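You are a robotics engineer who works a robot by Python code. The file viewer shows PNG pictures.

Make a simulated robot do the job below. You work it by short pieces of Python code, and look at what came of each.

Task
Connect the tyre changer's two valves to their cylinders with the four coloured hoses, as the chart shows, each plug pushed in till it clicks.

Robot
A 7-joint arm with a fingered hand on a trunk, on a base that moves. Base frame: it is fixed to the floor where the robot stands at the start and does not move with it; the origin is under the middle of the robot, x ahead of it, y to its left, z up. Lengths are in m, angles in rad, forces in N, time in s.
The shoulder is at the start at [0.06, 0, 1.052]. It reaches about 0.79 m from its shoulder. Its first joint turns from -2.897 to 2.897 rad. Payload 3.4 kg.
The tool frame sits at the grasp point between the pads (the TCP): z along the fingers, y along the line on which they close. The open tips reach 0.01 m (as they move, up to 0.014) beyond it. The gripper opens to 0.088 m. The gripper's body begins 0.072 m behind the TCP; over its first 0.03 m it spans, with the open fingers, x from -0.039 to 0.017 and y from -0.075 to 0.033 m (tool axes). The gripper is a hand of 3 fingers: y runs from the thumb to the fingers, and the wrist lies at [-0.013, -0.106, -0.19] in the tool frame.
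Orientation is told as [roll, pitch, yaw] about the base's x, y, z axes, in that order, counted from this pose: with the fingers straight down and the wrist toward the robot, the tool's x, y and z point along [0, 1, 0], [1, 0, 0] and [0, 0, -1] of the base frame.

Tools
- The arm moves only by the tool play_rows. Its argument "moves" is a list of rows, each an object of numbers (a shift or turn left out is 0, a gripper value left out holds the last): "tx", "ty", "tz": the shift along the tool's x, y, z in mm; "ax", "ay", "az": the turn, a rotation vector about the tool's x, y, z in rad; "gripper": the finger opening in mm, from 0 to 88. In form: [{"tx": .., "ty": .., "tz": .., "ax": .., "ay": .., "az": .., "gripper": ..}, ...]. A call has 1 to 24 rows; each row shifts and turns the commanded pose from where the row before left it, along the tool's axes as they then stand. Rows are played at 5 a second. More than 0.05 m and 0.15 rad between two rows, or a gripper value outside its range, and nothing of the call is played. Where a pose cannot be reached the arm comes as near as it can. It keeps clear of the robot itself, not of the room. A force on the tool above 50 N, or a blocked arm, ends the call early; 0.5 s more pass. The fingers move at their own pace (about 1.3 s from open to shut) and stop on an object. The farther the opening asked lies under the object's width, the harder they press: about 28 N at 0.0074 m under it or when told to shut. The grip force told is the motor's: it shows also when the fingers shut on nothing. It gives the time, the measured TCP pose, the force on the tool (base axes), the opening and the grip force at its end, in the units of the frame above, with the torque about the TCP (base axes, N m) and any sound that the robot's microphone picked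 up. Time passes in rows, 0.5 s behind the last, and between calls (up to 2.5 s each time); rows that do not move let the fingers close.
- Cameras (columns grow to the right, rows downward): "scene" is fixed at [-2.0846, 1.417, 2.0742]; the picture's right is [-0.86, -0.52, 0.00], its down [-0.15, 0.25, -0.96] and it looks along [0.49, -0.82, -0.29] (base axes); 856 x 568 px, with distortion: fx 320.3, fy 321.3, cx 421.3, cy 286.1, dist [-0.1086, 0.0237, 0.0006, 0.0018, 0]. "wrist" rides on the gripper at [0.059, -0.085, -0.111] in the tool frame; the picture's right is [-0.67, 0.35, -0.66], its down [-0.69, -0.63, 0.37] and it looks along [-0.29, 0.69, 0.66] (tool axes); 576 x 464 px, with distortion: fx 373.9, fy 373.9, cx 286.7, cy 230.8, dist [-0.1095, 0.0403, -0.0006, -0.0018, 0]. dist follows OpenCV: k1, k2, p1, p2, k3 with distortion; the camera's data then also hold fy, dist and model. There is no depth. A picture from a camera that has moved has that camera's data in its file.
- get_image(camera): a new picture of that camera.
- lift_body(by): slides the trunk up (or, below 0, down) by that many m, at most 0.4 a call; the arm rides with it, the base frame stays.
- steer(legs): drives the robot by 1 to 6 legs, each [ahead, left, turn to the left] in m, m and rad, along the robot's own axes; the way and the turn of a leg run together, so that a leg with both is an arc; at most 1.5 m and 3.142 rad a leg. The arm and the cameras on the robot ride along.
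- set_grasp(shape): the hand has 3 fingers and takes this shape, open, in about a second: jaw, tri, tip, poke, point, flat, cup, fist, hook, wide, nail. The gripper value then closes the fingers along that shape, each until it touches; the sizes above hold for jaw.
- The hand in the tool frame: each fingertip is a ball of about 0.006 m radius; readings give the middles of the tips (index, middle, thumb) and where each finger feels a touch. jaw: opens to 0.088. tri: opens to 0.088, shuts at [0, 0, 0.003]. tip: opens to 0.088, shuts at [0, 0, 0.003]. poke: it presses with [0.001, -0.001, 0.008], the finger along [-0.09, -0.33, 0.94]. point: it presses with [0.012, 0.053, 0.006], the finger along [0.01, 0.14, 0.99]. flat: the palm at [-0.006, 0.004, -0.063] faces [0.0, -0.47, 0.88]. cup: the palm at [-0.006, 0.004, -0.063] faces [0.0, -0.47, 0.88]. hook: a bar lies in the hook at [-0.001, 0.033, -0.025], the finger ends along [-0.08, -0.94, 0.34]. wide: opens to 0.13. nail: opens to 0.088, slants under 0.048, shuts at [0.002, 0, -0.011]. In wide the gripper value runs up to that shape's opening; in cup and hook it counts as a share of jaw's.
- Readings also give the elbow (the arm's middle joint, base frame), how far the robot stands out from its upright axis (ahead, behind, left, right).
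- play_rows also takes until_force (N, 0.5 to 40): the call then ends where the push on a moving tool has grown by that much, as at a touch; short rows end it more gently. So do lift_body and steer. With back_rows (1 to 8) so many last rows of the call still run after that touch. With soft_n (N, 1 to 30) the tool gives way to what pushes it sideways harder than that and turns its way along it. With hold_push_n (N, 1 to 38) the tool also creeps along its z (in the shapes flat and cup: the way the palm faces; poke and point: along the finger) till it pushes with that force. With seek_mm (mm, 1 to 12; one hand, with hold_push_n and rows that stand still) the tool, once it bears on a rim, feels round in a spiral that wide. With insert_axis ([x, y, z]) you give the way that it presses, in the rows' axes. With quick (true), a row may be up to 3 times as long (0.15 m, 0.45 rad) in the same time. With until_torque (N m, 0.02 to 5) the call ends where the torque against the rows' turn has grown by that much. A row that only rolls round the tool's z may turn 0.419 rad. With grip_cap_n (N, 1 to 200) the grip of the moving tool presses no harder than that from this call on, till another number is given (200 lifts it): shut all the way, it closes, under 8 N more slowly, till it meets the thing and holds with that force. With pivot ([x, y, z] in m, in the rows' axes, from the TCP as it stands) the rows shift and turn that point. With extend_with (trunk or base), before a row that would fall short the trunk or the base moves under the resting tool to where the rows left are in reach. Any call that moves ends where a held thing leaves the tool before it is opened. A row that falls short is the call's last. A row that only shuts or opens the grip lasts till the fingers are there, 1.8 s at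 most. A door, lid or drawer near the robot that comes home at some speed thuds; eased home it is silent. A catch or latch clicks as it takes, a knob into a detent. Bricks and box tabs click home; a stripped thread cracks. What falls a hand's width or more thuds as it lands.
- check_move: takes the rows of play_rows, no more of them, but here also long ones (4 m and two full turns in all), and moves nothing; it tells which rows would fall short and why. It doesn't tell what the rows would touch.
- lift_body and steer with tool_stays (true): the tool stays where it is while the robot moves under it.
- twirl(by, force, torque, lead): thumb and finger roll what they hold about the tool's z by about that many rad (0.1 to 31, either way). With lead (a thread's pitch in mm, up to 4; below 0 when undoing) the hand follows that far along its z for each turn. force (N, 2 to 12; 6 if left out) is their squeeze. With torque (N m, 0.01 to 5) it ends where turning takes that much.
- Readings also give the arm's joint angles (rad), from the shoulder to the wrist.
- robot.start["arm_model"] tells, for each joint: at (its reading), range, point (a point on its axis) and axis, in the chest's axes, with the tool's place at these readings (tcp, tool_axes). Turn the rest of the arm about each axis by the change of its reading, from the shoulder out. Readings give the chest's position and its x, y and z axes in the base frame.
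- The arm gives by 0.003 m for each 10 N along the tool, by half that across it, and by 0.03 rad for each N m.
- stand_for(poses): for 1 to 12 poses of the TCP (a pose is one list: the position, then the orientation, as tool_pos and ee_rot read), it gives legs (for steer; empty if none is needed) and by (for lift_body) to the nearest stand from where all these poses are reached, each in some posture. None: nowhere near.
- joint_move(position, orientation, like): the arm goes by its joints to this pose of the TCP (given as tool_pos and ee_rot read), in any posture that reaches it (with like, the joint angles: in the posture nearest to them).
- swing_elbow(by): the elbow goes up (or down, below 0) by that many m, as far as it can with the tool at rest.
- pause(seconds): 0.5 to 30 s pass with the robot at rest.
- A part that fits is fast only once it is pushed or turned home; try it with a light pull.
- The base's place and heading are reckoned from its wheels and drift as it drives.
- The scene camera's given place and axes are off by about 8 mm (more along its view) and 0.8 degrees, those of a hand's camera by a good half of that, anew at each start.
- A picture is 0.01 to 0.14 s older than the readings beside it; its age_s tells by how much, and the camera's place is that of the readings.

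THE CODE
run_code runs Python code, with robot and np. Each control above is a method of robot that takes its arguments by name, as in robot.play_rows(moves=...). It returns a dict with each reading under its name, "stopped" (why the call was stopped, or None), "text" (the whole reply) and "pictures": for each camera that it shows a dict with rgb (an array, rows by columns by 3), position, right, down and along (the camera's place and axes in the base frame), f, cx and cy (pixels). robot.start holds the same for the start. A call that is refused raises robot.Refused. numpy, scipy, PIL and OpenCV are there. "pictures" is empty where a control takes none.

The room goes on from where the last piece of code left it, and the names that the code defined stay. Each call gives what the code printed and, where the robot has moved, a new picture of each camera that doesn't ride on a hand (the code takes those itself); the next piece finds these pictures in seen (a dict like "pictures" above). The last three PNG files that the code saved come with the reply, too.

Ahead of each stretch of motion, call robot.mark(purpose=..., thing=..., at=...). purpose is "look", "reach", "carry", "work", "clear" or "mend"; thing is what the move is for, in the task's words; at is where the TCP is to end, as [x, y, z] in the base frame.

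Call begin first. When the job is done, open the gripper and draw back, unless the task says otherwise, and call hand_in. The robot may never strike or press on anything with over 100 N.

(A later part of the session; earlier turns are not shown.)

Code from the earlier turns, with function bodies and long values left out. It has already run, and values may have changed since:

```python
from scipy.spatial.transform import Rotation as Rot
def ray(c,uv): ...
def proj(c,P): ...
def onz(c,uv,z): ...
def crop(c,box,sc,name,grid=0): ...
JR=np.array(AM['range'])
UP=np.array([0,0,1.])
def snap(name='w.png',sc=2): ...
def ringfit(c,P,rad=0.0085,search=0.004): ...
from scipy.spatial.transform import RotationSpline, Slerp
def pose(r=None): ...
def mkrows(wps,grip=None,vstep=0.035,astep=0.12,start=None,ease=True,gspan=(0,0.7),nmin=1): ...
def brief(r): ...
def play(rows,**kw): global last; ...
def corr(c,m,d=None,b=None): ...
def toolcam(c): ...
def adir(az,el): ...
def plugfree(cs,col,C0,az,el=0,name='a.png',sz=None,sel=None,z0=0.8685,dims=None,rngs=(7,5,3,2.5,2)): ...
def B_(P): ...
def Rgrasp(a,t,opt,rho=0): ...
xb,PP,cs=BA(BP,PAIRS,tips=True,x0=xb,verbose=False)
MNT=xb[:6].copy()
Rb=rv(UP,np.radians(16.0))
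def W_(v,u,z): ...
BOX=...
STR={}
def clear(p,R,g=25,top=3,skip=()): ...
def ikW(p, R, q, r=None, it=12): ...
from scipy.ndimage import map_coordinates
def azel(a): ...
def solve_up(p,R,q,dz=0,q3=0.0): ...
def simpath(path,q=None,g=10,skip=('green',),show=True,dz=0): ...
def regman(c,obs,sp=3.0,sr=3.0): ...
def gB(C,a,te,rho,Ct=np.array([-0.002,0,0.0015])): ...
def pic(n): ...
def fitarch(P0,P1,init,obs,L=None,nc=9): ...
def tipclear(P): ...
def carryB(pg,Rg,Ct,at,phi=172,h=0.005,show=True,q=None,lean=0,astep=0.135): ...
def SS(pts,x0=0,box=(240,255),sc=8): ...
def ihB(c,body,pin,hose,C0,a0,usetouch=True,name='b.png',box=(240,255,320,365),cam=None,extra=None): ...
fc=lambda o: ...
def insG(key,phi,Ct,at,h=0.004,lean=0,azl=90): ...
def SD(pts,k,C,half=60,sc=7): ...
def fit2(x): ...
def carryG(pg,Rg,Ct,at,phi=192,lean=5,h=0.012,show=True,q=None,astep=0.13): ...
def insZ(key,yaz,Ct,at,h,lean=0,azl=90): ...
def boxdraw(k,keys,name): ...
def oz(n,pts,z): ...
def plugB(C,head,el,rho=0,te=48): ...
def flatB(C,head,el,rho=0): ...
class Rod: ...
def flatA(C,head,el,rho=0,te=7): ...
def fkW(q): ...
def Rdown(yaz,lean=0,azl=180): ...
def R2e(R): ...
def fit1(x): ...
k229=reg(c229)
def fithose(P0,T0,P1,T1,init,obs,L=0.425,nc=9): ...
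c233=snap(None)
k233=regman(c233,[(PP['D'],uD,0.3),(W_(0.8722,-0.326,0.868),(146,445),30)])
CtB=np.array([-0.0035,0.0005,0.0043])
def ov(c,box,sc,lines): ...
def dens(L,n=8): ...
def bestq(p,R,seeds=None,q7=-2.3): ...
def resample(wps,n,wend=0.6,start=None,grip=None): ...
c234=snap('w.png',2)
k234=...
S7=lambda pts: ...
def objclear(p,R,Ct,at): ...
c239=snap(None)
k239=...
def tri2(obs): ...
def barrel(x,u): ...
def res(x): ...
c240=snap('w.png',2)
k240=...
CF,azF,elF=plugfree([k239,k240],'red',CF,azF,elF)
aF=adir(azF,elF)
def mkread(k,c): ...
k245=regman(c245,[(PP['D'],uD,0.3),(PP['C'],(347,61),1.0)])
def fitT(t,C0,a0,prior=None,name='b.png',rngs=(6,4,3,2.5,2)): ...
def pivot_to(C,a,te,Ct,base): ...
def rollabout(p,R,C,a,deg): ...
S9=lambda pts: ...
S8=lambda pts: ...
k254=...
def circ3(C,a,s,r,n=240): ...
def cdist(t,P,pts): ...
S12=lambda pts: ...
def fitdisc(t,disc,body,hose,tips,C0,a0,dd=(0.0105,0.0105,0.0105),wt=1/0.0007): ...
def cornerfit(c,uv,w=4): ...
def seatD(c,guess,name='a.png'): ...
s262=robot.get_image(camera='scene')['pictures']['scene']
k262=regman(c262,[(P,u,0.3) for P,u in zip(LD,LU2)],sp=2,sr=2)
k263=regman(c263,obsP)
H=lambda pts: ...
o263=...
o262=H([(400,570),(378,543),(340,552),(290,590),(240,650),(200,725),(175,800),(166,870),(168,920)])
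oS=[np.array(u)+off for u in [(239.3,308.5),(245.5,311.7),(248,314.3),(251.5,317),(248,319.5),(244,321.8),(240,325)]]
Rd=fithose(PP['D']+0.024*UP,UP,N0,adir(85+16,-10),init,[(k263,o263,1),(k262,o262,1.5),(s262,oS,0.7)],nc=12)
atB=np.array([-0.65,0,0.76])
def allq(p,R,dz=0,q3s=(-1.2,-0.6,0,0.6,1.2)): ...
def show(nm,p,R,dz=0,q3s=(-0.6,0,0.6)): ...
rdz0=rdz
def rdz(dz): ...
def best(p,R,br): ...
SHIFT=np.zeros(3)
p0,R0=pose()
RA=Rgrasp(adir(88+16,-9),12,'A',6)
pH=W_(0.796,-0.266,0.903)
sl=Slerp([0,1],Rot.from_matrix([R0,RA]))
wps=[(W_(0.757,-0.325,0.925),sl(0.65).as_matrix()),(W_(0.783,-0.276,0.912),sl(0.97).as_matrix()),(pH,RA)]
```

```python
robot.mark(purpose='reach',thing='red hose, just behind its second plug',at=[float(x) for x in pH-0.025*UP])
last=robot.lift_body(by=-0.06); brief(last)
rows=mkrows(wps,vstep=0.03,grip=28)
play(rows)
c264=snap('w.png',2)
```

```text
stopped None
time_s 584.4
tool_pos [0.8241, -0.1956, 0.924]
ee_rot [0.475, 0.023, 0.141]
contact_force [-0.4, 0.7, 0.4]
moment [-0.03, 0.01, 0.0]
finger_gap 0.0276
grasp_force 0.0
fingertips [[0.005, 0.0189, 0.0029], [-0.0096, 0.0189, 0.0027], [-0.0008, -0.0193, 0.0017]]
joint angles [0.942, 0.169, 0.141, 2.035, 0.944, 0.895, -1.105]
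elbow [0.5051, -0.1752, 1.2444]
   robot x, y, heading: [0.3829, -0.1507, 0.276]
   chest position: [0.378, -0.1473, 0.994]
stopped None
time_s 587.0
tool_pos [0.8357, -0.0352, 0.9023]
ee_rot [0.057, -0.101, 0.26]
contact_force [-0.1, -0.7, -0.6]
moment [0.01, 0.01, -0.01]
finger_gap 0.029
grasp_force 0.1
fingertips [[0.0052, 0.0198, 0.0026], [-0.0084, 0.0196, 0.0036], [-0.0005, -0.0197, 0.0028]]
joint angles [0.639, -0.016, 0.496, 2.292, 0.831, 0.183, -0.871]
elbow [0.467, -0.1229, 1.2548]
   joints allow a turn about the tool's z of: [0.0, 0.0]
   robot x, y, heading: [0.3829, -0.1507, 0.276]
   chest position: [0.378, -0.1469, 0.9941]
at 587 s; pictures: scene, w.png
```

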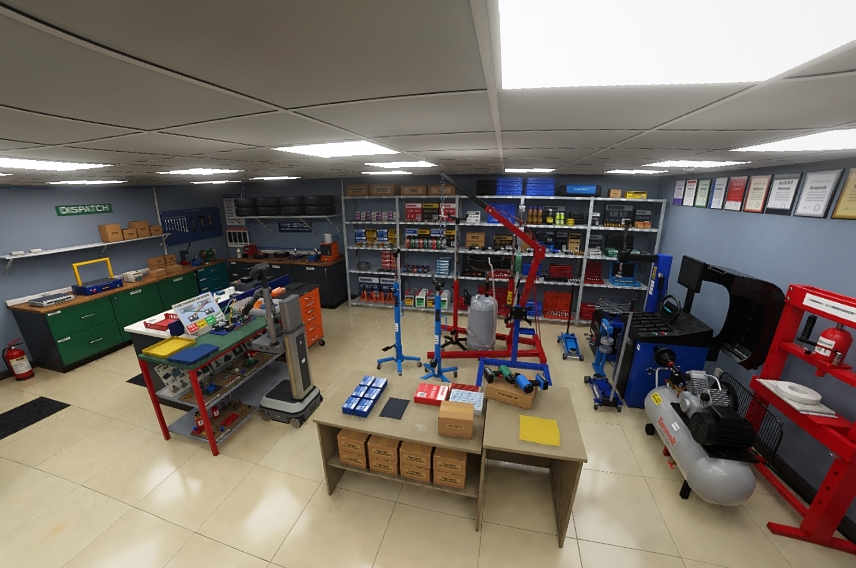

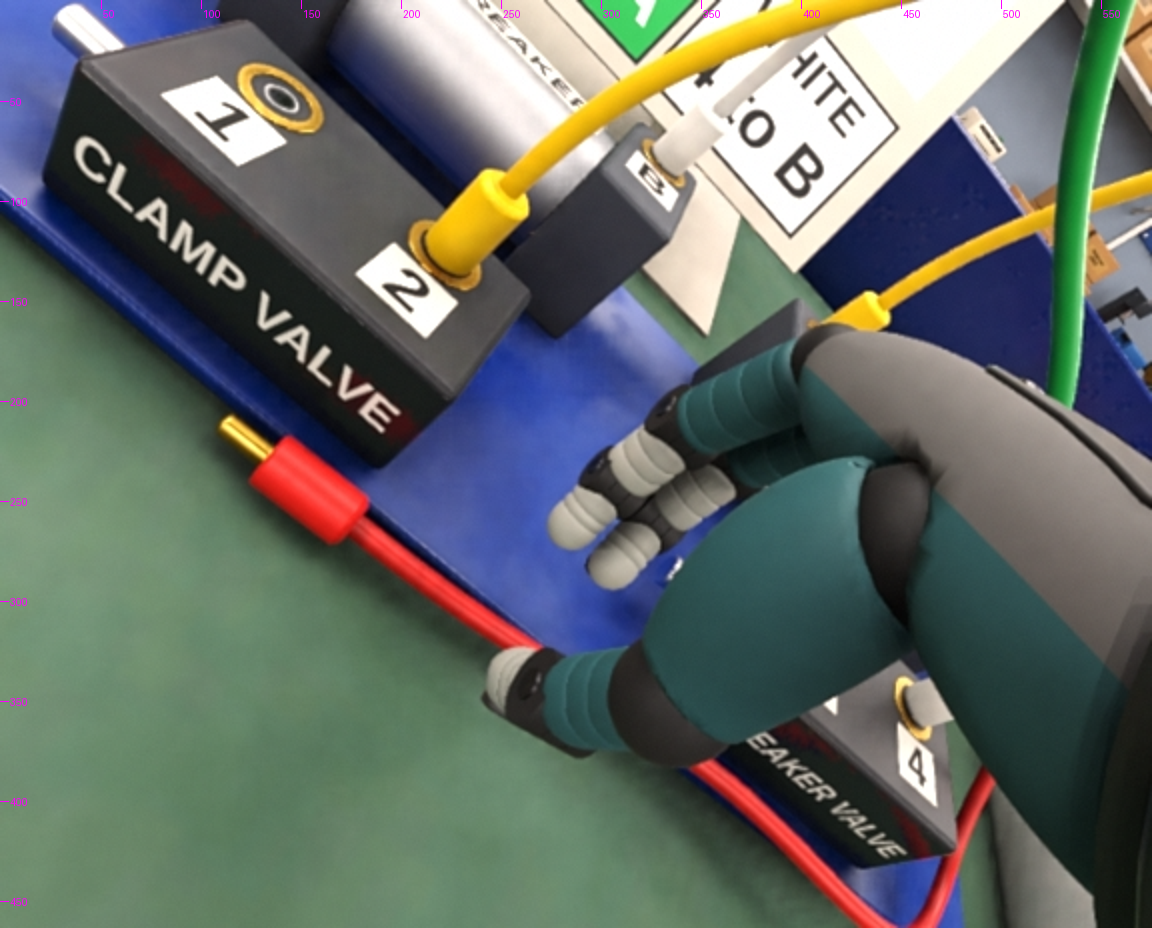

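```python
k0=corr(c264,MNT,np.zeros(6)); u1,rr,sc_=ringfit(k0,PP['p1']); print(u1,rr,sc_,proj(k0,PP['p1']),proj(k0,PP['p2']),proj(k0,PP['p4']),proj(k0,PP['B']))
k264=regman(c264,[(PP['p1'],u1,0.3),(PP['p2'],(222.7,127.7),1),(PP['p4'],(457,354),1.5),(PP['B'],(332,81.5),1.5)])
CN,azN,elN=plugfree([k264],'red',onz(k264,np.array([155.,244.5]),0.8695),88+16,-8,sz=0.001,z0=0.8695)
aN=adir(azN,elN); print(B_(CN),azel(aN))
o264=H([(360,527),(400,556),(450,592),(500,627),(530,646),(700,769),(750,812),(800,860),(850,908),(935,910),(955,860),(985,780)])
Rd=fithose(PP['D']+0.024*UP,UP,CN-0.01165*aN,aN,Rd,[(k263,o263,1),(k262,o262,1.5),(s262,oS,1),(k264,o264,1)],nc=12)
print((Rd@Rb).round(4))
for nm,uv,uv2 in (('V12 FR bot',(189.5,233),(38.5,199.5)),):
    print(nm,tri2([(k264,uv),(k263,uv2)]),B_(tri2([(k264,uv),(k263,uv2)])[0]))
L1U=[cornerfit(c264,u) for u in ((81,48.5),(108.5,38),(143,72.5),(119,82.5))]; L1=[onz(k264,u,0.9048) for u in L1U]; print([B_(P) for P in L1])
```

```text
[140.31203788  48.39770114] 8.918677402572264 11.032435041955639 [142.11241946  51.82435204] [223.35067122 129.05082549] [456.57469167 355.29159115] [332.21203111  83.1476774 ]
d [ 1.  -0.6 -1.2 -0.7 -0.3 -0.8] res [ 0.1  0.3 -0.4 -1.2  0.1  0.5  0.1 -0.3] tool-read [ 2.1 -1.   0.5]
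plug [0.8303 0.0154 0.8695] az 103.2 el -6.1 err 0.271 []
[ 0.8024 -0.214   0.8695] (87, -6)
L 0.442 cost 37.9
[[ 0.959  -0.4389  0.9507]
 [ 0.9552 -0.4378  0.9731]
 [ 0.9416 -0.4319  0.9855]
 [ 0.9212 -0.4235  0.9831]
 [ 0.8988 -0.4181  0.9701]
 [ 0.8786 -0.4194  0.9514]
 [ 0.8649 -0.4242  0.9341]
 [ 0.8511 -0.4318  0.9139]
 [ 0.8334 -0.4394  0.8968]
 [ 0.8122 -0.441   0.8845]
 [ 0.8001 -0.4259  0.8781]
 [ 0.8002 -0.3965  0.876 ]
 [ 0.8039 -0.3723  0.875 ]
 [ 0.8077 -0.3462  0.8739]
 [ 0.8071 -0.3175  0.874 ]
 [ 0.8037 -0.2862  0.8746]
 [ 0.802  -0.2559  0.8739]
 [ 0.8018 -0.2256  0.8708]]
V12 FR bot (array([0.8496111 , 0.01219622, 0.87119452]), [0.8, 0.5]) [ 0.8201 -0.2225  0.8712]
[array([ 0.8262, -0.1386,  0.9048]), array([ 0.8444, -0.1384,  0.9048]), array([ 0.8443, -0.1585,  0.9048]), array([ 0.8261, -0.1585,  0.9048])]
at 587 s; pictures: a.png
```

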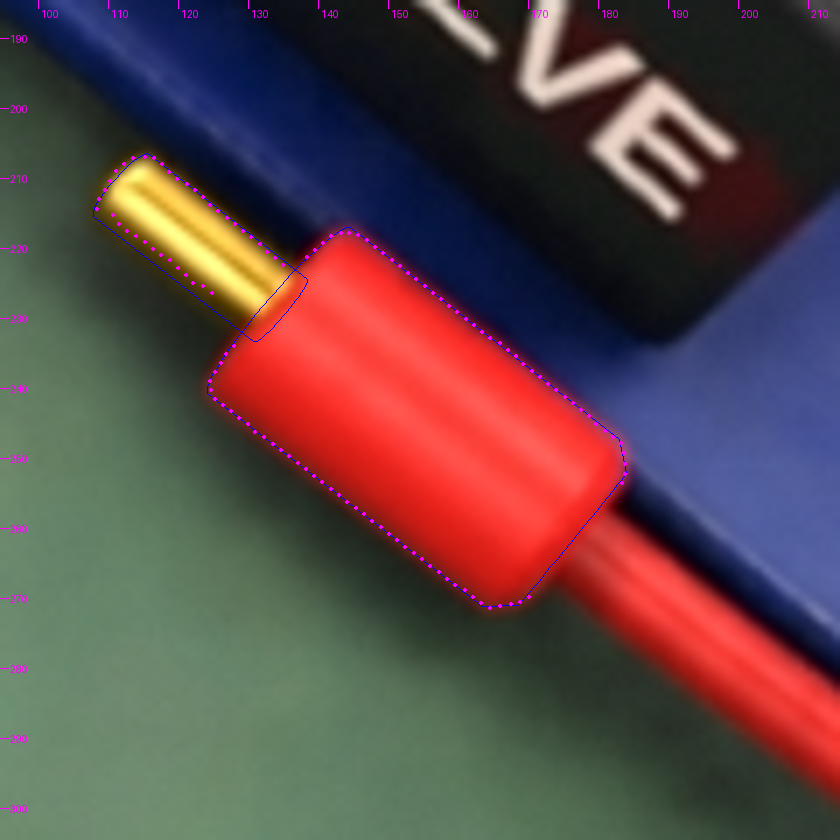

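```python
def centerline(c,pts,col='red',w=14):
    rgb=c['rgb'].astype(float); S=rgb[...,0]-np.maximum(rgb[...,1],rgb[...,2])*1.25; S=(S>8).astype(float)
    P=dens(np.c_[np.array(pts,float),np.zeros(len(pts))],3)[:,:2]; T=np.gradient(P,axis=0); T/=np.linalg.norm(T,axis=1)[:,None]; Nn=np.c_[T[:,1],-T[:,0]]; o=[]
    for p,n in zip(P,Nn):
        s=np.arange(-w,w+.01,0.25); U=p+s[:,None]*n; v=map_coordinates(S,[U[:,1],U[:,0]],order=1,mode='constant')
        if v.sum()>8 and v[0]<.1 and v[-1]<.1: o.append(p+n*(v@s)/v.sum())
    return np.array(o)
def tricurve(k1,U1,k2,U2):
    V2=ray(k2,dens(np.c_[U2,0*U2[:,0]],10)[:,:2]); o=[]
    for u in U1:
        v=ray(k1,u); n=np.cross(v,k2['position']-k1['position']); n/=np.linalg.norm(n); e=V2@n; i=np.where(e[:-1]*e[1:]<=0)[0]
        if len(i)==1:
            w=V2[i[0]]; A=np.c_[v,-w]; s=np.linalg.lstsq(A,k2['position']-k1['position'],rcond=None)[0]; o.append(k1['position']+v*s[0])
    return np.array(o)
U239=centerline(c239,[(141,365),(128,384),(114,405),(102,430),(93,456)])
U240=centerline(c240,H([(440,535),(400,475),(360,425),(300,355),(250,290),(200,230),(140,160),(80,95),(20,25)]))
Q=tricurve(k239,U239,k240,U240); print((Q@Rb).round(4)); print('plug',B_(CF),azel(aF))
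U233=centerline(c233,[(232,340),(238,347)]); U234=centerline(c234,[(183,260),(168,232),(150,205),(125,180),(90,148),(50,112),(10,83)])
print(B_(k239['position']),B_(k240['position']))
```

```text
[[ 0.9162 -0.3923  0.9236]
 [ 0.9121 -0.393   0.9229]
 [ 0.9083 -0.3936  0.9223]
 [ 0.9034 -0.3949  0.9224]
 [ 0.8992 -0.3958  0.9221]
 [ 0.8963 -0.3961  0.9207]
 [ 0.8919 -0.3975  0.9206]
 [ 0.8878 -0.3987  0.9202]
 [ 0.8845 -0.3997  0.9194]
 [ 0.8807 -0.4011  0.9192]
 [ 0.8773 -0.4022  0.9189]
 [ 0.8744 -0.4033  0.918 ]]
plug [ 0.9349 -0.3886  0.9272] (11, 12)
[ 0.7854 -0.473   1.0415] [ 0.8357 -0.4938  1.0317]
at 587 s; pictures: none, as the robot has not moved
```

```python
for obs in ([(k263,(124.5,141.5)),(k264,(279.5,168))],[(k263,(276,289.5)),(k264,(431,433.5))],[(k263,(78,162)),(k264,(189.5,233))]):
    P,e=tri2(obs); print(B_(P),e)
P,e=tri2([(k233,(95.5,95.5)),(k245,(110,354.5)),(k254,(367,383.5))]); print('plate BR top',B_(P),e)
P,e=tri2([(k234,(122,296.5)),(k240,(52,200)),(k229,(211,323))]); print('V34 BR bot',B_(P),e)
BOX['plate']=((0.8105,0.99),(-0.491,-0.056),(0.86,0.8702)); BOX['V12']=((0.8195,0.8722),(-0.2225,-0.126),(0.86,0.9047))
for h in (30,40,50):
  for el in (4,10):
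    for rho in (-6,-12):
        p,R=plugB((0.806,-0.256,0.8765),h,el,rho,46); print(h,el,rho,fc(clear(p,R,20,4,skip=('red',))))
show('grasp',*plugB((0.806,-0.256,0.8765),40,7,-10,46),q3s=(-1.2,-0.6,0,0.6,1.2))
for phi in (140,160): show('ins %d'%phi,*insG('p1',phi,CtB,atB,0.0),q3s=(-1.2,-0.6,0,0.6,1.2))
```

```text
[ 0.9156 -0.2435  0.8735] [0.4, 0.5]
[ 0.8207 -0.4237  0.8697] [0.4, 0.5]
[ 0.8549 -0.225   0.8612] [22.8, 35.1]
plate BR top [ 0.9877 -0.4934  0.8674] [0.4, 0.5, 0.6]
V34 BR bot [ 0.8727 -0.421   0.8693] [0.6, 1.8, 0.7]
30 4 -6 [(0.4, 'plate', 'thumb'), (2.1, 'table', 'index'), (19.4, 'V12', 'middle'), (28.0, 'V34', 'thenar')]
30 4 -12 [(0.6, 'table', 'index'), (2.2, 'plate', 'thumb'), (19.2, 'V12', 'middle'), (31.2, 'V34', 'thenar')]
30 10 -6 [(-0.0, 'plate', 'thumb'), (1.5, 'table', 'index'), (19.9, 'V12', 'middle'), (28.9, 'V34', 'thenar')]
30 10 -12 [(0.0, 'table', 'index'), (1.7, 'plate', 'thumb'), (19.5, 'V12', 'middle'), (32.1, 'V34', 'thenar')]
40 4 -6 [(0.4, 'plate', 'thumb'), (2.1, 'table', 'index'), (21.2, 'V34', 'thenar'), (22.1, 'V12', 'middle')]
40 4 -12 [(0.6, 'table', 'index'), (2.2, 'plate', 'thumb'), (21.9, 'V12', 'middle'), (24.5, 'V34', 'thenar')]
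40 10 -6 [(-0.0, 'plate', 'thumb'), (1.5, 'table', 'index'), (21.3, 'V34', 'thenar'), (22.6, 'V12', 'middle')]
40 10 -12 [(0.0, 'table', 'index'), (1.7, 'plate', 'thumb'), (22.3, 'V12', 'middle'), (24.7, 'V34', 'thenar')]
50 4 -6 [(0.4, 'plate', 'thumb'), (2.1, 'table', 'index'), (13.3, 'V34', 'cam'), (23.2, 'sp34', 'thumb')]
50 4 -12 [(0.6, 'table', 'index'), (2.2, 'plate', 'thumb'), (19.0, 'V34', 'thenar'), (24.9, 'V12', 'middle')]
50 10 -6 [(-0.0, 'plate', 'thumb'), (1.5, 'table', 'index'), (14.0, 'V34', 'cam'), (23.8, 'sp34', 'thumb')]
50 10 -12 [(0.0, 'table', 'index'), (1.7, 'plate', 'thumb'), (18.2, 'V34', 'thenar'), (25.2, 'V12', 'middle')]
grasp [(0.8, 'table', 'index'), (1.4, 'plate', 'thumb')]
    (-1.2, -1) (0.13, [-0.49, 0.93, -1.2, 1.87, -1.58, -1.88, -0.67])
    (-0.6, -1) (0.52, [-0.07, 0.56, -0.6, 1.87, -1.94, -1.49, -0.59])
    (0, -1) (0.7, [0.44, 0.48, 0.0, 1.87, -2.16, -1.29, -0.49])
    (0.6, -1) (0.44, [0.95, 0.56, 0.6, 1.87, -2.43, -1.12, -0.33])
    (1.2, -1) (-0.15, [1.37, 0.93, 1.2, 1.87, -3.01, -0.96, 0.09])
    (-1.2, 1) (0.13, [-0.49, 0.93, -1.2, 1.87, 1.56, 1.88, 2.47])
    (-0.6, 1) (0.45, [-0.07, 0.56, -0.6, 1.87, 1.2, 1.49, 2.55])
    (0, 1) (0.35, [0.44, 0.48, 0.0, 1.87, 0.98, 1.29, 2.65])
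    (0.6, 1) (0.19, [0.95, 0.56, 0.6, 1.87, 0.72, 1.12, 2.81])
    (1.2, 1) (-0.05, [1.37, 0.93, 1.2, 1.87, 0.13, 0.96, -3.05])
ins 140 [(14.4, 'V12', 'middle'), (24.6, 'y2plug', 'index')]
    (-1.2, -1) (-0.17, [-1.13, 1.14, -1.2, 1.14, -3.03, -1.56, -0.46])
    (-0.6, -1) (0.11, [-0.88, 0.88, -0.6, 1.14, 2.75, -1.6, -0.18])
    (0, -1) (0.28, [-0.54, 0.8, 0.0, 1.14, 2.37, -1.72, 0.01])
    (0.6, -1) (0.1, [-0.2, 0.88, 0.6, 1.14, 2.01, -1.91, 0.14])
    (1.2, -1) (-0.18, [0.04, 1.14, 1.2, 1.14, 1.54, -2.18, 0.2])
    (-1.2, 1) (0.32, [-1.13, 1.14, -1.2, 1.14, 0.11, 1.56, 2.68])
    (-0.6, 1) (0.04, [-0.88, 0.88, -0.6, 1.14, -0.39, 1.6, 2.96])
    (0, 1) (-0.13, [-0.54, 0.8, 0.0, 1.14, -0.77, 1.72, -3.13])
    (0.6, 1) (0.0, [-0.2, 0.88, 0.6, 1.14, -1.13, 1.91, -3.0])
    (1.2, 1) (-0.18, [0.04, 1.14, 1.2, 1.14, -1.6, 2.18, -2.94])
ins 160 [(14.4, 'V12', 'middle'), (17.8, 'yellow', 'index')]
    (-1.2, -1) (-0.22, [-1.35, 0.95, -1.2, 1.53, 3.08, -1.14, -0.58])
    (-0.6, -1) (0.32, [-1.01, 0.64, -0.6, 1.53, 2.54, -1.25, -0.24])
    (0, -1) (0.6, [-0.56, 0.56, 0.0, 1.53, 2.23, -1.4, -0.08])
    (0.6, -1) (0.41, [-0.12, 0.64, 0.6, 1.53, 1.95, -1.6, 0.03])
    (1.2, -1) (0.08, [0.22, 0.95, 1.2, 1.53, 1.55, -1.93, 0.09])
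    (-1.2, 1) (0.45, [-1.35, 0.95, -1.2, 1.53, -0.06, 1.14, 2.56])
    (-0.6, 1) (0.1, [-1.01, 0.64, -0.6, 1.53, -0.6, 1.25, 2.9])
    (0, 1) (-0.06, [-0.56, 0.56, 0.0, 1.53, -0.91, 1.4, 3.06])
    (0.6, 1) (-0.11, [-0.12, 0.64, 0.6, 1.53, -1.19, 1.6, -3.11])
    (1.2, 1) (-0.04, [0.22, 0.95, 1.2, 1.53, -1.59, 1.93, -3.05])
at 587 s; pictures: none, as the robot has not moved
```

```python
import inspect
c265=snap('w.png')
print(B_(pose()[0]), last['joint angles'])
print(np.round(Rd,4))
print(CN,aN)
for k in BOX: print(k,BOX[k])
print(STR.keys())
g=robot.get_image(camera='scene'); cs=g['pictures']['scene']
from PIL import Image
Image.fromarray(cs['rgb']).resize((1712,1136),Image.LANCZOS).save('s.png')
```

```text
[ 0.7936 -0.2642  0.9023] [0.639, -0.016, 0.496, 2.292, 0.831, 0.183, -0.871]
[[ 1.0428 -0.1576  0.9507]
 [ 1.0388 -0.1576  0.9731]
 [ 1.0242 -0.1556  0.9855]
 [ 1.0023 -0.1532  0.9831]
 [ 0.9792 -0.1542  0.9701]
 [ 0.9602 -0.161   0.9514]
 [ 0.9483 -0.1693  0.9341]
 [ 0.9372 -0.1805  0.9139]
 [ 0.9223 -0.1927  0.8968]
 [ 0.9023 -0.2     0.8845]
 [ 0.8865 -0.1888  0.8781]
 [ 0.8785 -0.1606  0.876 ]
 [ 0.8754 -0.1363  0.875 ]
 [ 0.8718 -0.1102  0.8739]
 [ 0.8633 -0.0827  0.874 ]
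 [ 0.8515 -0.0536  0.8746]
 [ 0.8415 -0.0249  0.8739]
 [ 0.833   0.0041  0.8708]]
[0.83031848 0.01542135 0.8695324 ] [-0.22699007  0.96815961 -0.10555796]
table ((0.592, 1.3), (-1, 1.2), (0.5, 0.8615))
chart ((1.02, 1.15), (-0.309, 0.0), (0.86, 1.2))
plate ((0.8105, 0.99), (-0.491, -0.056), (0.86, 0.8702))
V12 ((0.8195, 0.8722), (-0.2225, -0.126), (0.86, 0.9047))
V34 ((0.8195, 0.8722), (-0.4218, -0.325), (0.86, 0.9047))
sp12 ((0.839, 0.849), (-0.127, -0.103), (0.883, 0.893))
sp34 ((0.839, 0.849), (-0.323, -0.302), (0.883, 0.893))
cylAB ((0.914, 0.975), (-0.245, -0.096), (0.86, 0.9266))
tray ((0.62, 1.1), (-0.9, -0.536), (0.86, 0.947))
cloth ((0.61, 0.83), (0.135, 0.45), (0.86, 0.885))
rodA [[0.94, 0.956], [-0.096, -0.062], [0.888, 0.906]]
rodD [[0.94, 0.956], [-0.485, -0.45], [0.888, 0.906]]
blkD ((0.917, 0.976), (-0.4545, -0.424), (0.86, 0.9266))
blkC ((0.917, 0.976), (-0.334, -0.303), (0.86, 0.9266))
dict_keys(['y2plug', 'yCplug', 'w4plug', 'yellow', 'wBplug', 'white', 'gAplug', 'green', 'g3plug', 'barrel', 'rDplug', 'red'])
at 587 s; pictures: w.png, s.png
```

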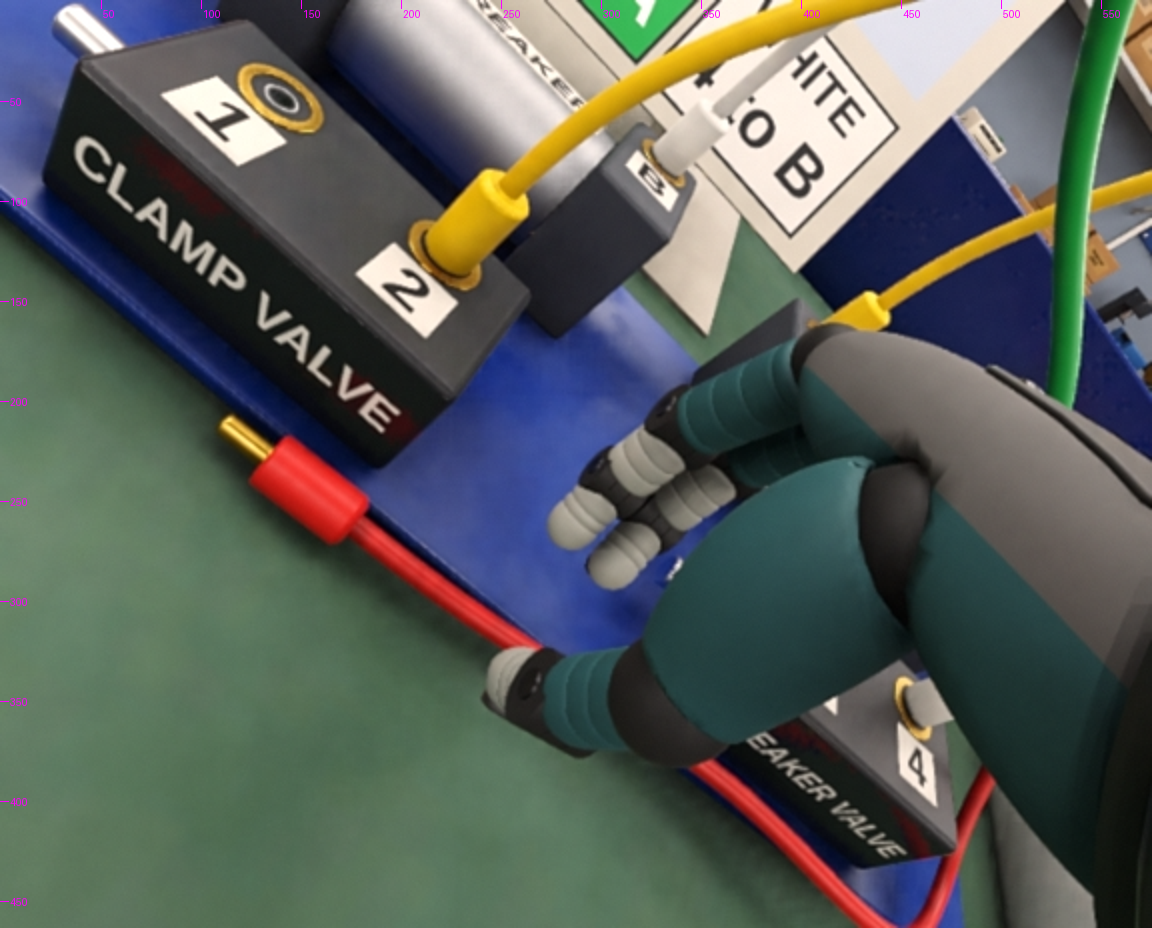

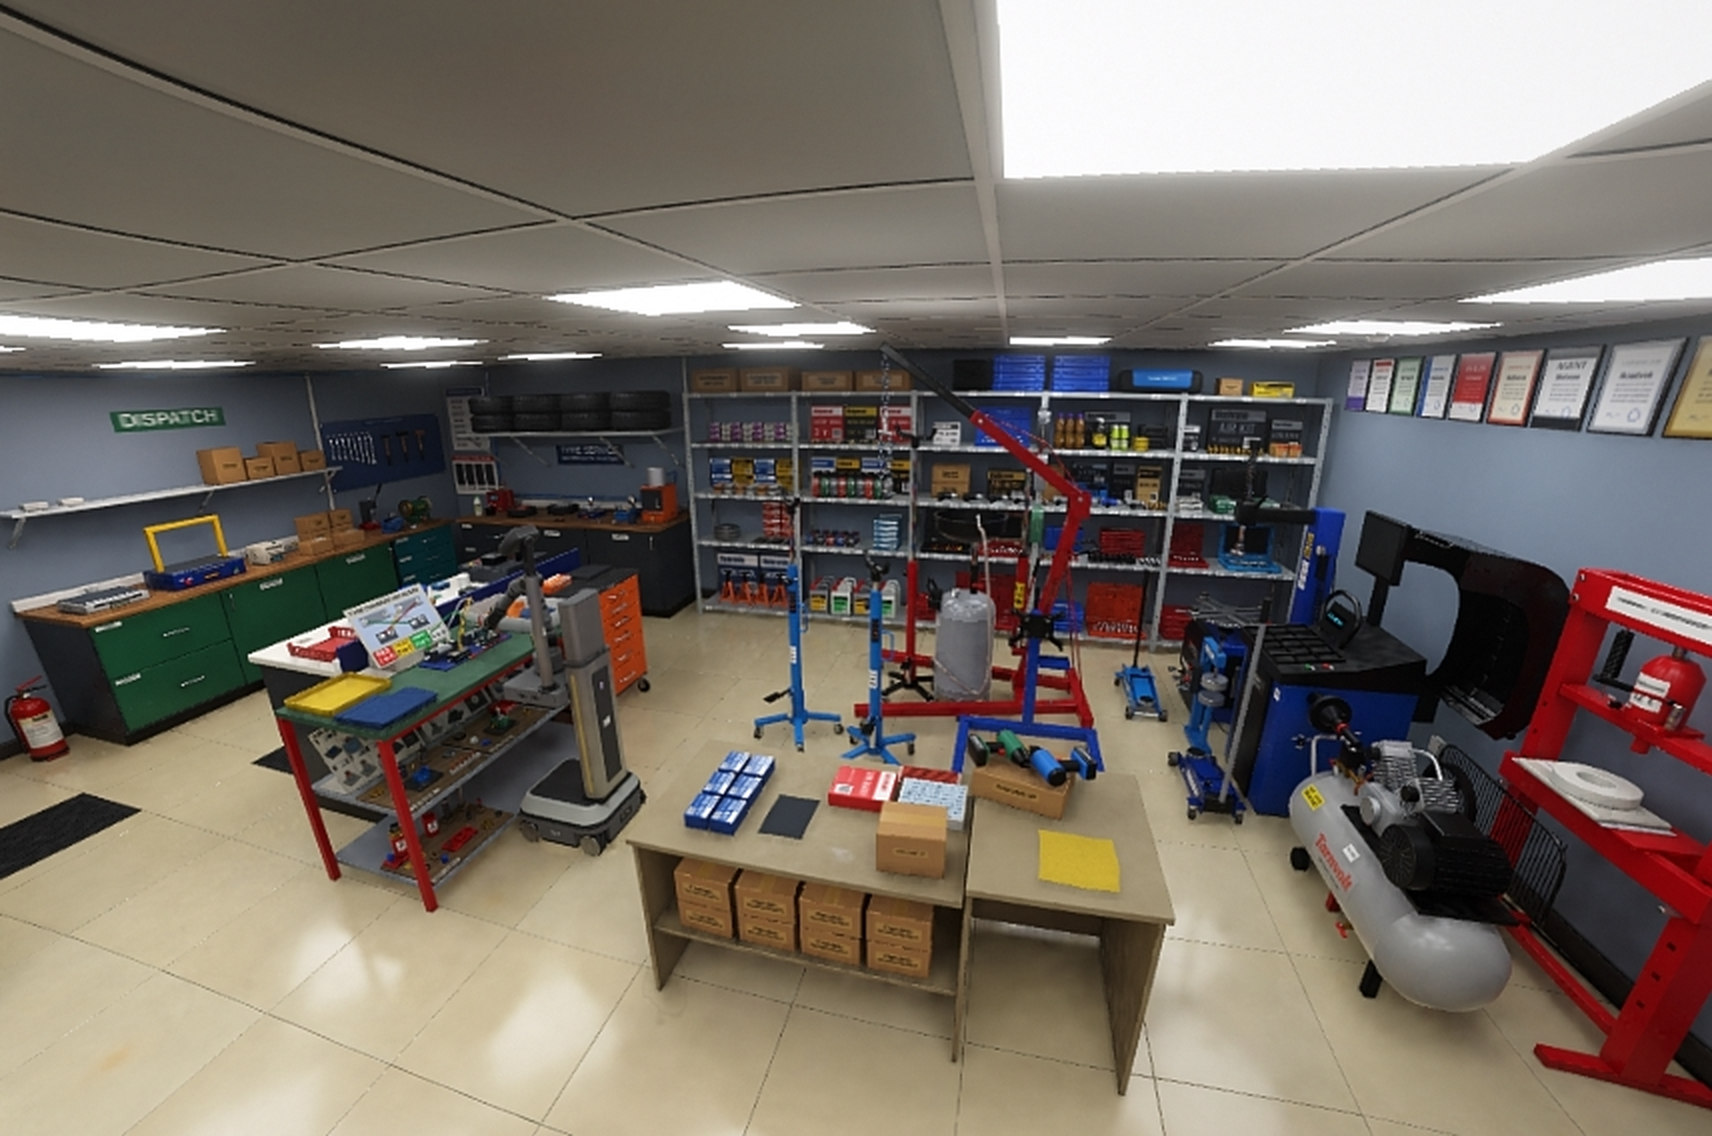

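```python
print(np.round(Rd@Rb,4))
off=W_(0.0021,-0.001,0.0005)
def RAh(head,el,rho,te=12): return Rgrasp(adir(head+16,el),te,'A',rho)
print(np.round(pose()[1].T@Rb,2))
wr=[(W_(0.799,-0.256,0.880),RAh(88,-9,6)),(W_(0.789,-0.2565,0.8782),RAh(86,-9,5)),(W_(0.781,-0.258,0.8735),RAh(83,-9,1)),(W_(0.770,-0.262,0.8722),RAh(78,-9,0))]
rows=mkrows([(p-off,R) for p,R in wr],vstep=0.008,astep=0.06)
print(len(rows))
q=simpath([(p+off,R) for p,R in mkrows.path],g=28,skip=('red',))
```

```text
[[ 0.959  -0.4389  0.9507]
 [ 0.9552 -0.4378  0.9731]
 [ 0.9416 -0.4319  0.9855]
 [ 0.9212 -0.4235  0.9831]
 [ 0.8988 -0.4181  0.9701]
 [ 0.8786 -0.4194  0.9514]
 [ 0.8649 -0.4242  0.9341]
 [ 0.8511 -0.4318  0.9139]
 [ 0.8334 -0.4394  0.8968]
 [ 0.8122 -0.441   0.8845]
 [ 0.8001 -0.4259  0.8781]
 [ 0.8002 -0.3965  0.876 ]
 [ 0.8039 -0.3723  0.875 ]
 [ 0.8077 -0.3462  0.8739]
 [ 0.8071 -0.3175  0.874 ]
 [ 0.8037 -0.2862  0.8746]
 [ 0.802  -0.2559  0.8739]
 [ 0.8018 -0.2256  0.8708]]
[[ 0.01  1.    0.06]
 [ 0.99 -0.02  0.1 ]
 [ 0.1   0.06 -0.99]]
10
[ 0.7966 -0.2628  0.8985] [ 0.63  0.    0.5   2.29  0.83  0.16 -0.88] 0.0 0.0 dq 0.02 [(20.1, 'green', 'palm'), (20.7, 'plate', 'middle')]
[ 0.7979 -0.2594  0.8912] [ 0.63  0.03  0.51  2.29  0.88  0.13 -0.92] 0.0 0.0 dq 0.05 [(13.5, 'plate', 'middle'), (19.1, 'table', 'thumb')]
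[ 0.7987 -0.257   0.8847] [ 0.64  0.05  0.53  2.3   0.95  0.1  -1.  ] 0.0 0.0 dq 0.08 [(7.0, 'plate', 'middle'), (12.6, 'table', 'thumb')]
[ 0.799  -0.256   0.8806] [ 0.66  0.06  0.56  2.3   1.02  0.08 -1.07] 0.0 0.0 dq 0.08 [(3.0, 'plate', 'middle'), (8.5, 'table', 'thumb')]
[ 0.7951 -0.2561  0.8791] [ 0.61  0.05  0.52  2.31  0.92  0.08 -0.95] 0.0 0.0 dq 0.12 [(1.2, 'plate', 'middle'), (7.1, 'table', 'thumb')]
[ 0.7877 -0.2567  0.8777] [ 0.52  0.03  0.43  2.33  0.66  0.08 -0.65] 0.0 0.0 dq 0.3 [(0.4, 'plate', 'middle'), (6.1, 'table', 'thumb')]
[ 0.7835 -0.2574  0.8746] [ 0.39  0.03  0.31  2.32  0.19  0.11 -0.15] 0.0 0.0 dq 0.5 [(1.0, 'plate', 'index'), (3.9, 'table', 'thumb')]
[ 0.7785 -0.2587  0.873 ] [ 0.32  0.02  0.25  2.33 -0.06  0.13  0.15] 0.0 0.0 dq 0.3 [(2.2, 'table', 'middle'), (2.8, 'plate', 'index')]
[ 0.7731 -0.2607  0.8723] [ 0.29  0.01  0.23  2.34 -0.25  0.14  0.37] 0.0 0.0 dq 0.23 [(1.3, 'table', 'middle'), (6.0, 'plate', 'index')]
[ 0.77   -0.262   0.8722] [ 0.28 -0.    0.23  2.35 -0.32  0.15  0.47] 0.0 0.0 dq 0.1 [(1.1, 'table', 'middle'), (8.2, 'plate', 'index')]
at 587 s; pictures: none, as the robot has not moved
```

```python
for te in (0,6,12,20,28):
  for dr in (0,6,12):
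    wr=[(W_(0.799,-0.256,0.880),RAh(88,-9,6+dr,te)),(W_(0.789,-0.2565,0.8782),RAh(86,-9,5+dr,te)),(W_(0.781,-0.258,0.8735),RAh(83,-9,1+dr,te)),(W_(0.770,-0.262,0.8722),RAh(78,-9,0+dr,te)),(W_(0.773,-0.2836,0.876),RAh(40,0,0+dr,te))]
    mkrows([(p-off,R) for p,R in wr],vstep=0.008,astep=0.06)
    q=np.array(last['joint angles']); Q=[]
    for p,R in mkrows.path:
        q,e,er,P=ikW(p,R,q,r=rdz(0),it=15); Q.append(q)
    Q=np.array(Q); print(te,dr,'min|q6|',np.abs(Q[:,5]).min().round(2),'maxdq',np.abs(np.diff(Q,axis=0)).max().round(2),Q[-1].round(2))
```

```text
0 0 min|q6| 0.08 maxdq 1.05 [ 0.22  0.1   0.35  2.21 -0.99  0.7   1.73]
0 6 min|q6| 0.05 maxdq 0.27 [ 0.45  0.12  0.63  2.27  1.93 -0.76 -1.18]
0 12 min|q6| 0.0 maxdq 1.53 [ 1.58 -0.66  1.66  2.31  2.86 -0.34 -1.77]
6 0 min|q6| 0.05 maxdq 0.67 [-0.31  0.05 -0.23  2.28 -0.98  0.55  1.78]
6 6 min|q6| 0.01 maxdq 1.49 [ 1.59 -0.5   1.61  2.34  2.86 -0.28 -1.83]
6 12 min|q6| 0.01 maxdq 0.98 [ 1.53 -0.64  1.6   2.38  2.86 -0.21 -1.73]
12 0 min|q6| 0.07 maxdq 0.58 [ 0.38  0.01  0.42  2.35 -1.09  0.44  1.92]
12 6 min|q6| 0.0 maxdq 0.64 [ 1.54 -0.47  1.54  2.4   2.86 -0.16 -1.8 ]
12 12 min|q6| 0.02 maxdq 0.71 [ 1.5  -0.63  1.55  2.45  2.86 -0.08 -1.69]
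20 0 min|q6| 0.04 maxdq 0.28 [ 1.53 -0.35  1.44  2.43  0.42  0.09  0.61]
20 6 min|q6| 0.02 maxdq 0.43 [ 1.5  -0.44  1.46  2.49  2.86  0.02 -1.77]
20 12 min|q6| 0.11 maxdq 0.52 [ 1.49 -0.62  1.51  2.53  2.86  0.11 -1.64]
28 0 min|q6| 0.08 maxdq 0.28 [ 1.44 -0.23  1.32  2.51  2.86  0.08 -1.85]
28 6 min|q6| 0.19 maxdq 0.38 [ 1.51 -0.4   1.43  2.56  2.86  0.2  -1.74]
28 12 min|q6| 0.18 maxdq 0.48 [ 1.53 -0.61  1.5   2.57  2.86  0.31 -1.59]
at 587 s; pictures: none, as the robot has not moved
```

```python
def byfing(v,u,z,R,g=28):
    ft=np.array([-0.003,0.0183+(g-24.5)*5e-4,0.003]); return W_(v,u,z)-R@ft,R
for te in (8,12):
  for r0 in (0,-4,-8):
    wr=[byfing(0.819,-0.259,0.8792,RAh(87,-9,r0,te)),byfing(0.809,-0.2595,0.8772,RAh(85,-9,r0-1,te)),byfing(0.8015,-0.261,0.8712,RAh(82,-9,r0-2,te)),byfing(0.790,-0.265,0.8692,RAh(78,-9,r0-3,te))]
    mkrows([(p-off,R) for p,R in wr],vstep=0.008,astep=0.06)
    q=np.array(last['joint angles']); Q=[]
    for p,R in mkrows.path:
        q,e,er,P=ikW(p,R,q,r=rdz(0),it=15); Q.append(q)
    Q=np.array(Q); print(te,r0,'min|q6|',np.abs(Q[:,5]).min().round(2),'maxdq',np.abs(np.diff(Q,axis=0)).max().round(2),Q[-1].round(2))
te,r0=12,-4
wr=[byfing(0.819,-0.259,0.8792,RAh(87,-9,r0,te)),byfing(0.809,-0.2595,0.8772,RAh(85,-9,r0-1,te)),byfing(0.8015,-0.261,0.8712,RAh(82,-9,r0-2,te)),byfing(0.790,-0.265,0.8692,RAh(78,-9,r0-3,te))]
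rows=mkrows([(p-off,R) for p,R in wr],vstep=0.008,astep=0.06)
q=simpath([(p+off,R) for p,R in mkrows.path],g=28,skip=('red',))
```

```text
8 0 min|q6| 0.15 maxdq 0.37 [ 0.33  0.02  0.34  2.3  -0.54  0.28  0.69]
8 -4 min|q6| 0.17 maxdq 0.4 [ 0.39  0.05  0.39  2.24 -0.41  0.37  0.57]
8 -8 min|q6| 0.18 maxdq 0.34 [ 0.41  0.09  0.41  2.17 -0.34  0.47  0.5 ]
12 0 min|q6| 0.16 maxdq 0.24 [ 0.38  0.01  0.34  2.31 -0.26  0.23  0.43]
12 -4 min|q6| 0.18 maxdq 0.32 [ 0.43  0.04  0.39  2.25 -0.21  0.33  0.38]
12 -8 min|q6| 0.19 maxdq 0.3 [ 0.44  0.08  0.4   2.18 -0.18  0.43  0.36]
[ 0.7968 -0.2625  0.8989] [ 0.64  0.01  0.51  2.27  0.64  0.18 -0.67] 0.0 0.0 dq 0.2 [(18.6, 'green', 'palm'), (20.7, 'plate', 'middle')]
[ 0.7982 -0.2586  0.8925] [ 0.61  0.05  0.51  2.24  0.34  0.2  -0.37] 0.0 0.0 dq 0.31 [(13.4, 'plate', 'middle'), (21.3, 'green', 'palm')]
[ 0.7992 -0.2558  0.8869] [ 0.55  0.08  0.47  2.2   0.12  0.25 -0.13] 0.0 0.0 dq 0.23 [(6.8, 'plate', 'middle'), (15.5, 'table', 'middle')]
[ 0.7994 -0.2549  0.8837] [ 0.5   0.11  0.43  2.15  0.01  0.31 -0.01] 0.0 0.0 dq 0.12 [(2.6, 'plate', 'middle'), (11.3, 'table', 'middle')]
[ 0.7929 -0.2547  0.8826] [ 0.48  0.1   0.42  2.17 -0.02  0.32  0.05] 0.0 0.0 dq 0.06 [(1.3, 'plate', 'middle'), (10.0, 'table', 'middle')]
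[ 0.7864 -0.2548  0.8795] [ 0.45  0.08  0.4   2.19 -0.07  0.32  0.14] 0.0 0.0 dq 0.09 [(0.1, 'plate', 'index'), (6.6, 'table', 'middle')]
[ 0.7807 -0.2554  0.8759] [ 0.43  0.07  0.38  2.21 -0.14  0.32  0.26] 0.0 0.0 dq 0.11 [(1.0, 'plate', 'index'), (2.7, 'table', 'middle')]
[ 0.7749 -0.2568  0.8749] [ 0.41  0.06  0.37  2.23 -0.19  0.33  0.34] 0.0 0.0 dq 0.08 [(1.6, 'table', 'middle'), (3.8, 'plate', 'index')]
[ 0.7716 -0.2578  0.8747] [ 0.41  0.05  0.36  2.24 -0.2   0.34  0.37] 0.0 0.0 dq 0.04 [(1.3, 'table', 'middle'), (5.9, 'plate', 'index')]
at 587 s; pictures: none, as the robot has not moved
```

```python
robot.mark(purpose='reach',thing='red hose, just behind its free plug',at=[float(x) for x in mkrows.path[-1][0]])
play(rows,until_force=4)
c266=snap('w.png'); print(B_(pose()[0]))
```

```text
stopped None
time_s 589.7
tool_pos [0.8125, -0.0365, 0.876]
ee_rot [0.045, 0.118, 0.054]
contact_force [0.8, 0.1, 0.0]
moment [-0.01, -0.01, -0.02]
finger_gap 0.029
grasp_force 0.1
fingertips [[0.0052, 0.0198, 0.0026], [-0.0084, 0.0196, 0.0036], [-0.0005, -0.0197, 0.0028]]
joint angles [0.393, 0.044, 0.344, 2.243, -0.195, 0.335, 0.358]
elbow [0.4799, -0.1254, 1.2558]
   joints allow a turn about the tool's z of: [0.0, 0.0]
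   robot x, y, heading: [0.3829, -0.1507, 0.276]
   chest position: [0.378, -0.1469, 0.9941]
[ 0.771 -0.259  0.876]
at 590 s; pictures: scene, w.png
```

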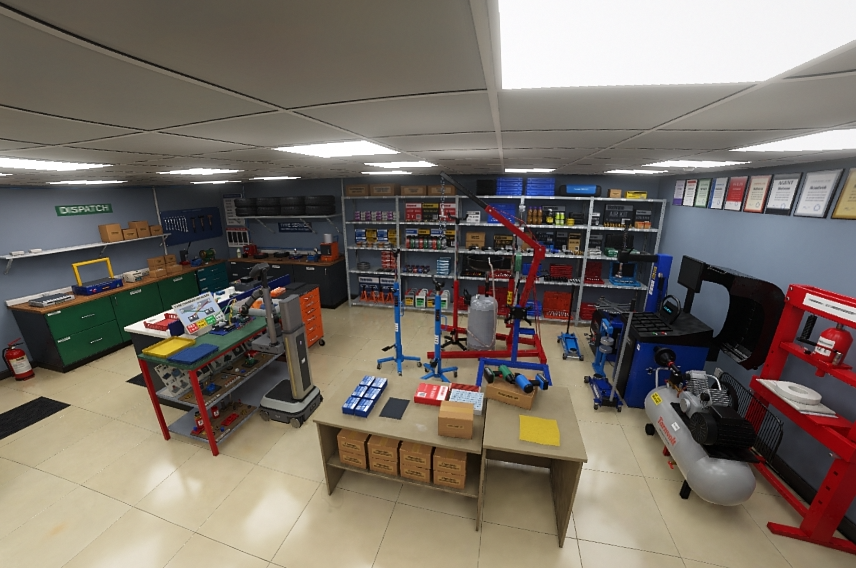

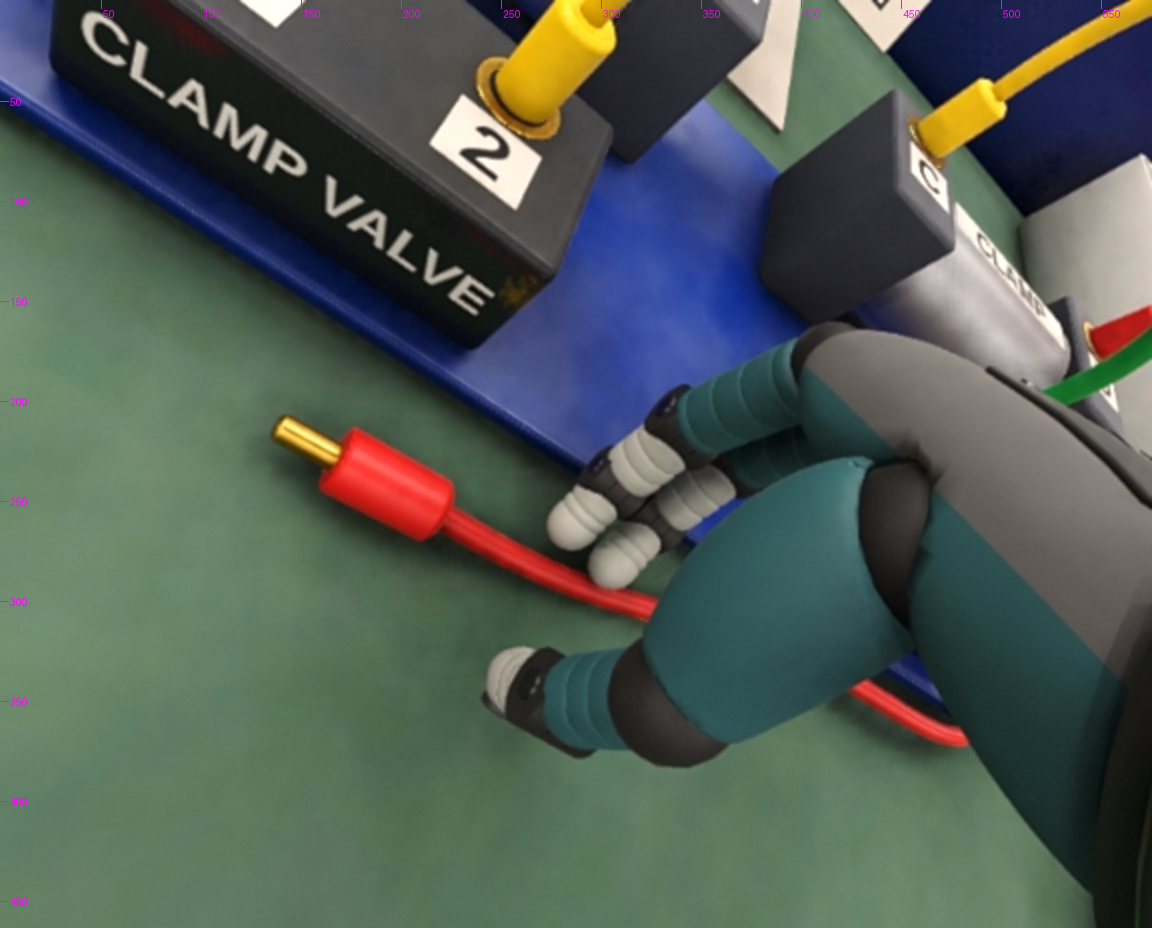

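```python
crop(c266,(120,190,350,350),5,'a.png',10)
```

```text
at 590 s; pictures: a.png
```

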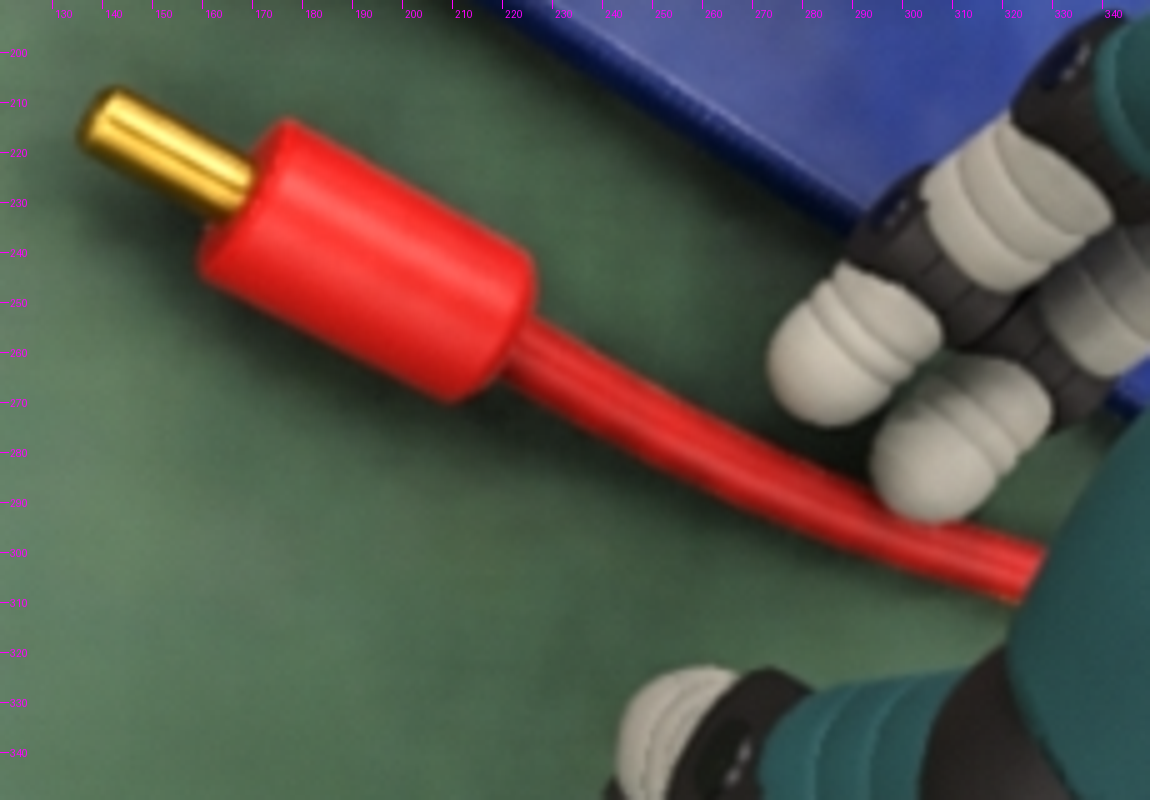

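```python
k266=corr(c266,MNT)
C0=onz(k266,(193,242),0.8685); print(B_(C0))
CN2,az2,el2=plugfree(k266,'red',C0,100,0,sz=0.001,z0=0.8685)
print(B_(CN2),az2-16,el2)
p,R=pose()
for uv in [(222,259),(250,275),(280,290),(302,297.5),(325,304)]:
    for z in (0.8645,0.867,0.870):
        P=onz(k266,uv,z); print(uv,z,B_(P),(R.T@(P-p)*1e3).round(1), 'dist to middle',(np.linalg.norm(R.T@(P-p)-np.array([-0.0108,0.0203,0.003]))*1e3).round(1))
t=toolcam(c266); print(proj(t,np.array(last['fingertips'])), proj(t,np.array([[0.0045,0.0203,0.003],[-0.0108,0.0203,0.003]])))
print([B_(p+R@np.array(f)) for f in last['fingertips']])
```

```text
[ 0.7799 -0.2182  0.8685]
plug [0.8092 0.0047 0.87  ] az 109.6 el 4.3 err 0.237 []
[ 0.7791 -0.2186  0.87  ] 93.59772400743388 4.298401639880069
(222, 259) 0.8645 [ 0.7817 -0.2335  0.8645] [26.8  6.1 12.1] dist to middle 41.2
(222, 259) 0.867 [ 0.7805 -0.2327  0.867 ] [27.4  4.4  9.8] dist to middle 41.9
(222, 259) 0.87 [ 0.779  -0.2317  0.87  ] [28.2  2.4  7. ] dist to middle 43.1
(250, 275) 0.8645 [ 0.7817 -0.2483  0.8645] [12.4  9.3 11. ] dist to middle 26.9
(250, 275) 0.867 [ 0.7804 -0.2472  0.867 ] [13.3  7.6  8.8] dist to middle 27.8
(250, 275) 0.87 [ 0.7789 -0.2459  0.87  ] [14.4  5.5  6. ] dist to middle 29.4
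(280, 290) 0.8645 [ 0.7825 -0.265   0.8645] [-3.7 13.9  9.8] dist to middle 11.8
(280, 290) 0.867 [ 0.7812 -0.2636  0.867 ] [-2.5 12.   7.5] dist to middle 12.6
(280, 290) 0.87 [ 0.7797 -0.2619  0.87  ] [-1.1  9.8  4.8] dist to middle 14.4
(302, 297.5) 0.8645 [ 0.7848 -0.2777  0.8645] [-15.5  18.9   8.7] dist to middle 7.5
(302, 297.5) 0.867 [ 0.7835 -0.2761  0.867 ] [-14.1  16.9   6.4] dist to middle 5.8
(302, 297.5) 0.87 [ 0.7819 -0.2741  0.87  ] [-12.4  14.6   3.8] dist to middle 5.9
(325, 304) 0.8645 [ 0.788  -0.2919  0.8645] [-28.6  25.1   7.3] dist to middle 18.9
(325, 304) 0.867 [ 0.7866 -0.29    0.867 ] [-26.9  23.    5.1] dist to middle 16.5
(325, 304) 0.87 [ 0.7849 -0.2877  0.87  ] [-25.   20.6   2.5] dist to middle 14.2
[[285.17144113 260.60341876]
 [303.27481518 281.13748418]
 [258.56716262 340.70324448]] [[286.01450652 261.15580502]
 [308.02182916 283.03610294]]
[array([ 0.791 , -0.2582,  0.8713]), array([ 0.7876, -0.2713,  0.8697]), array([ 0.7515, -0.255 ,  0.8755])]
at 590 s; pictures: a.png
```

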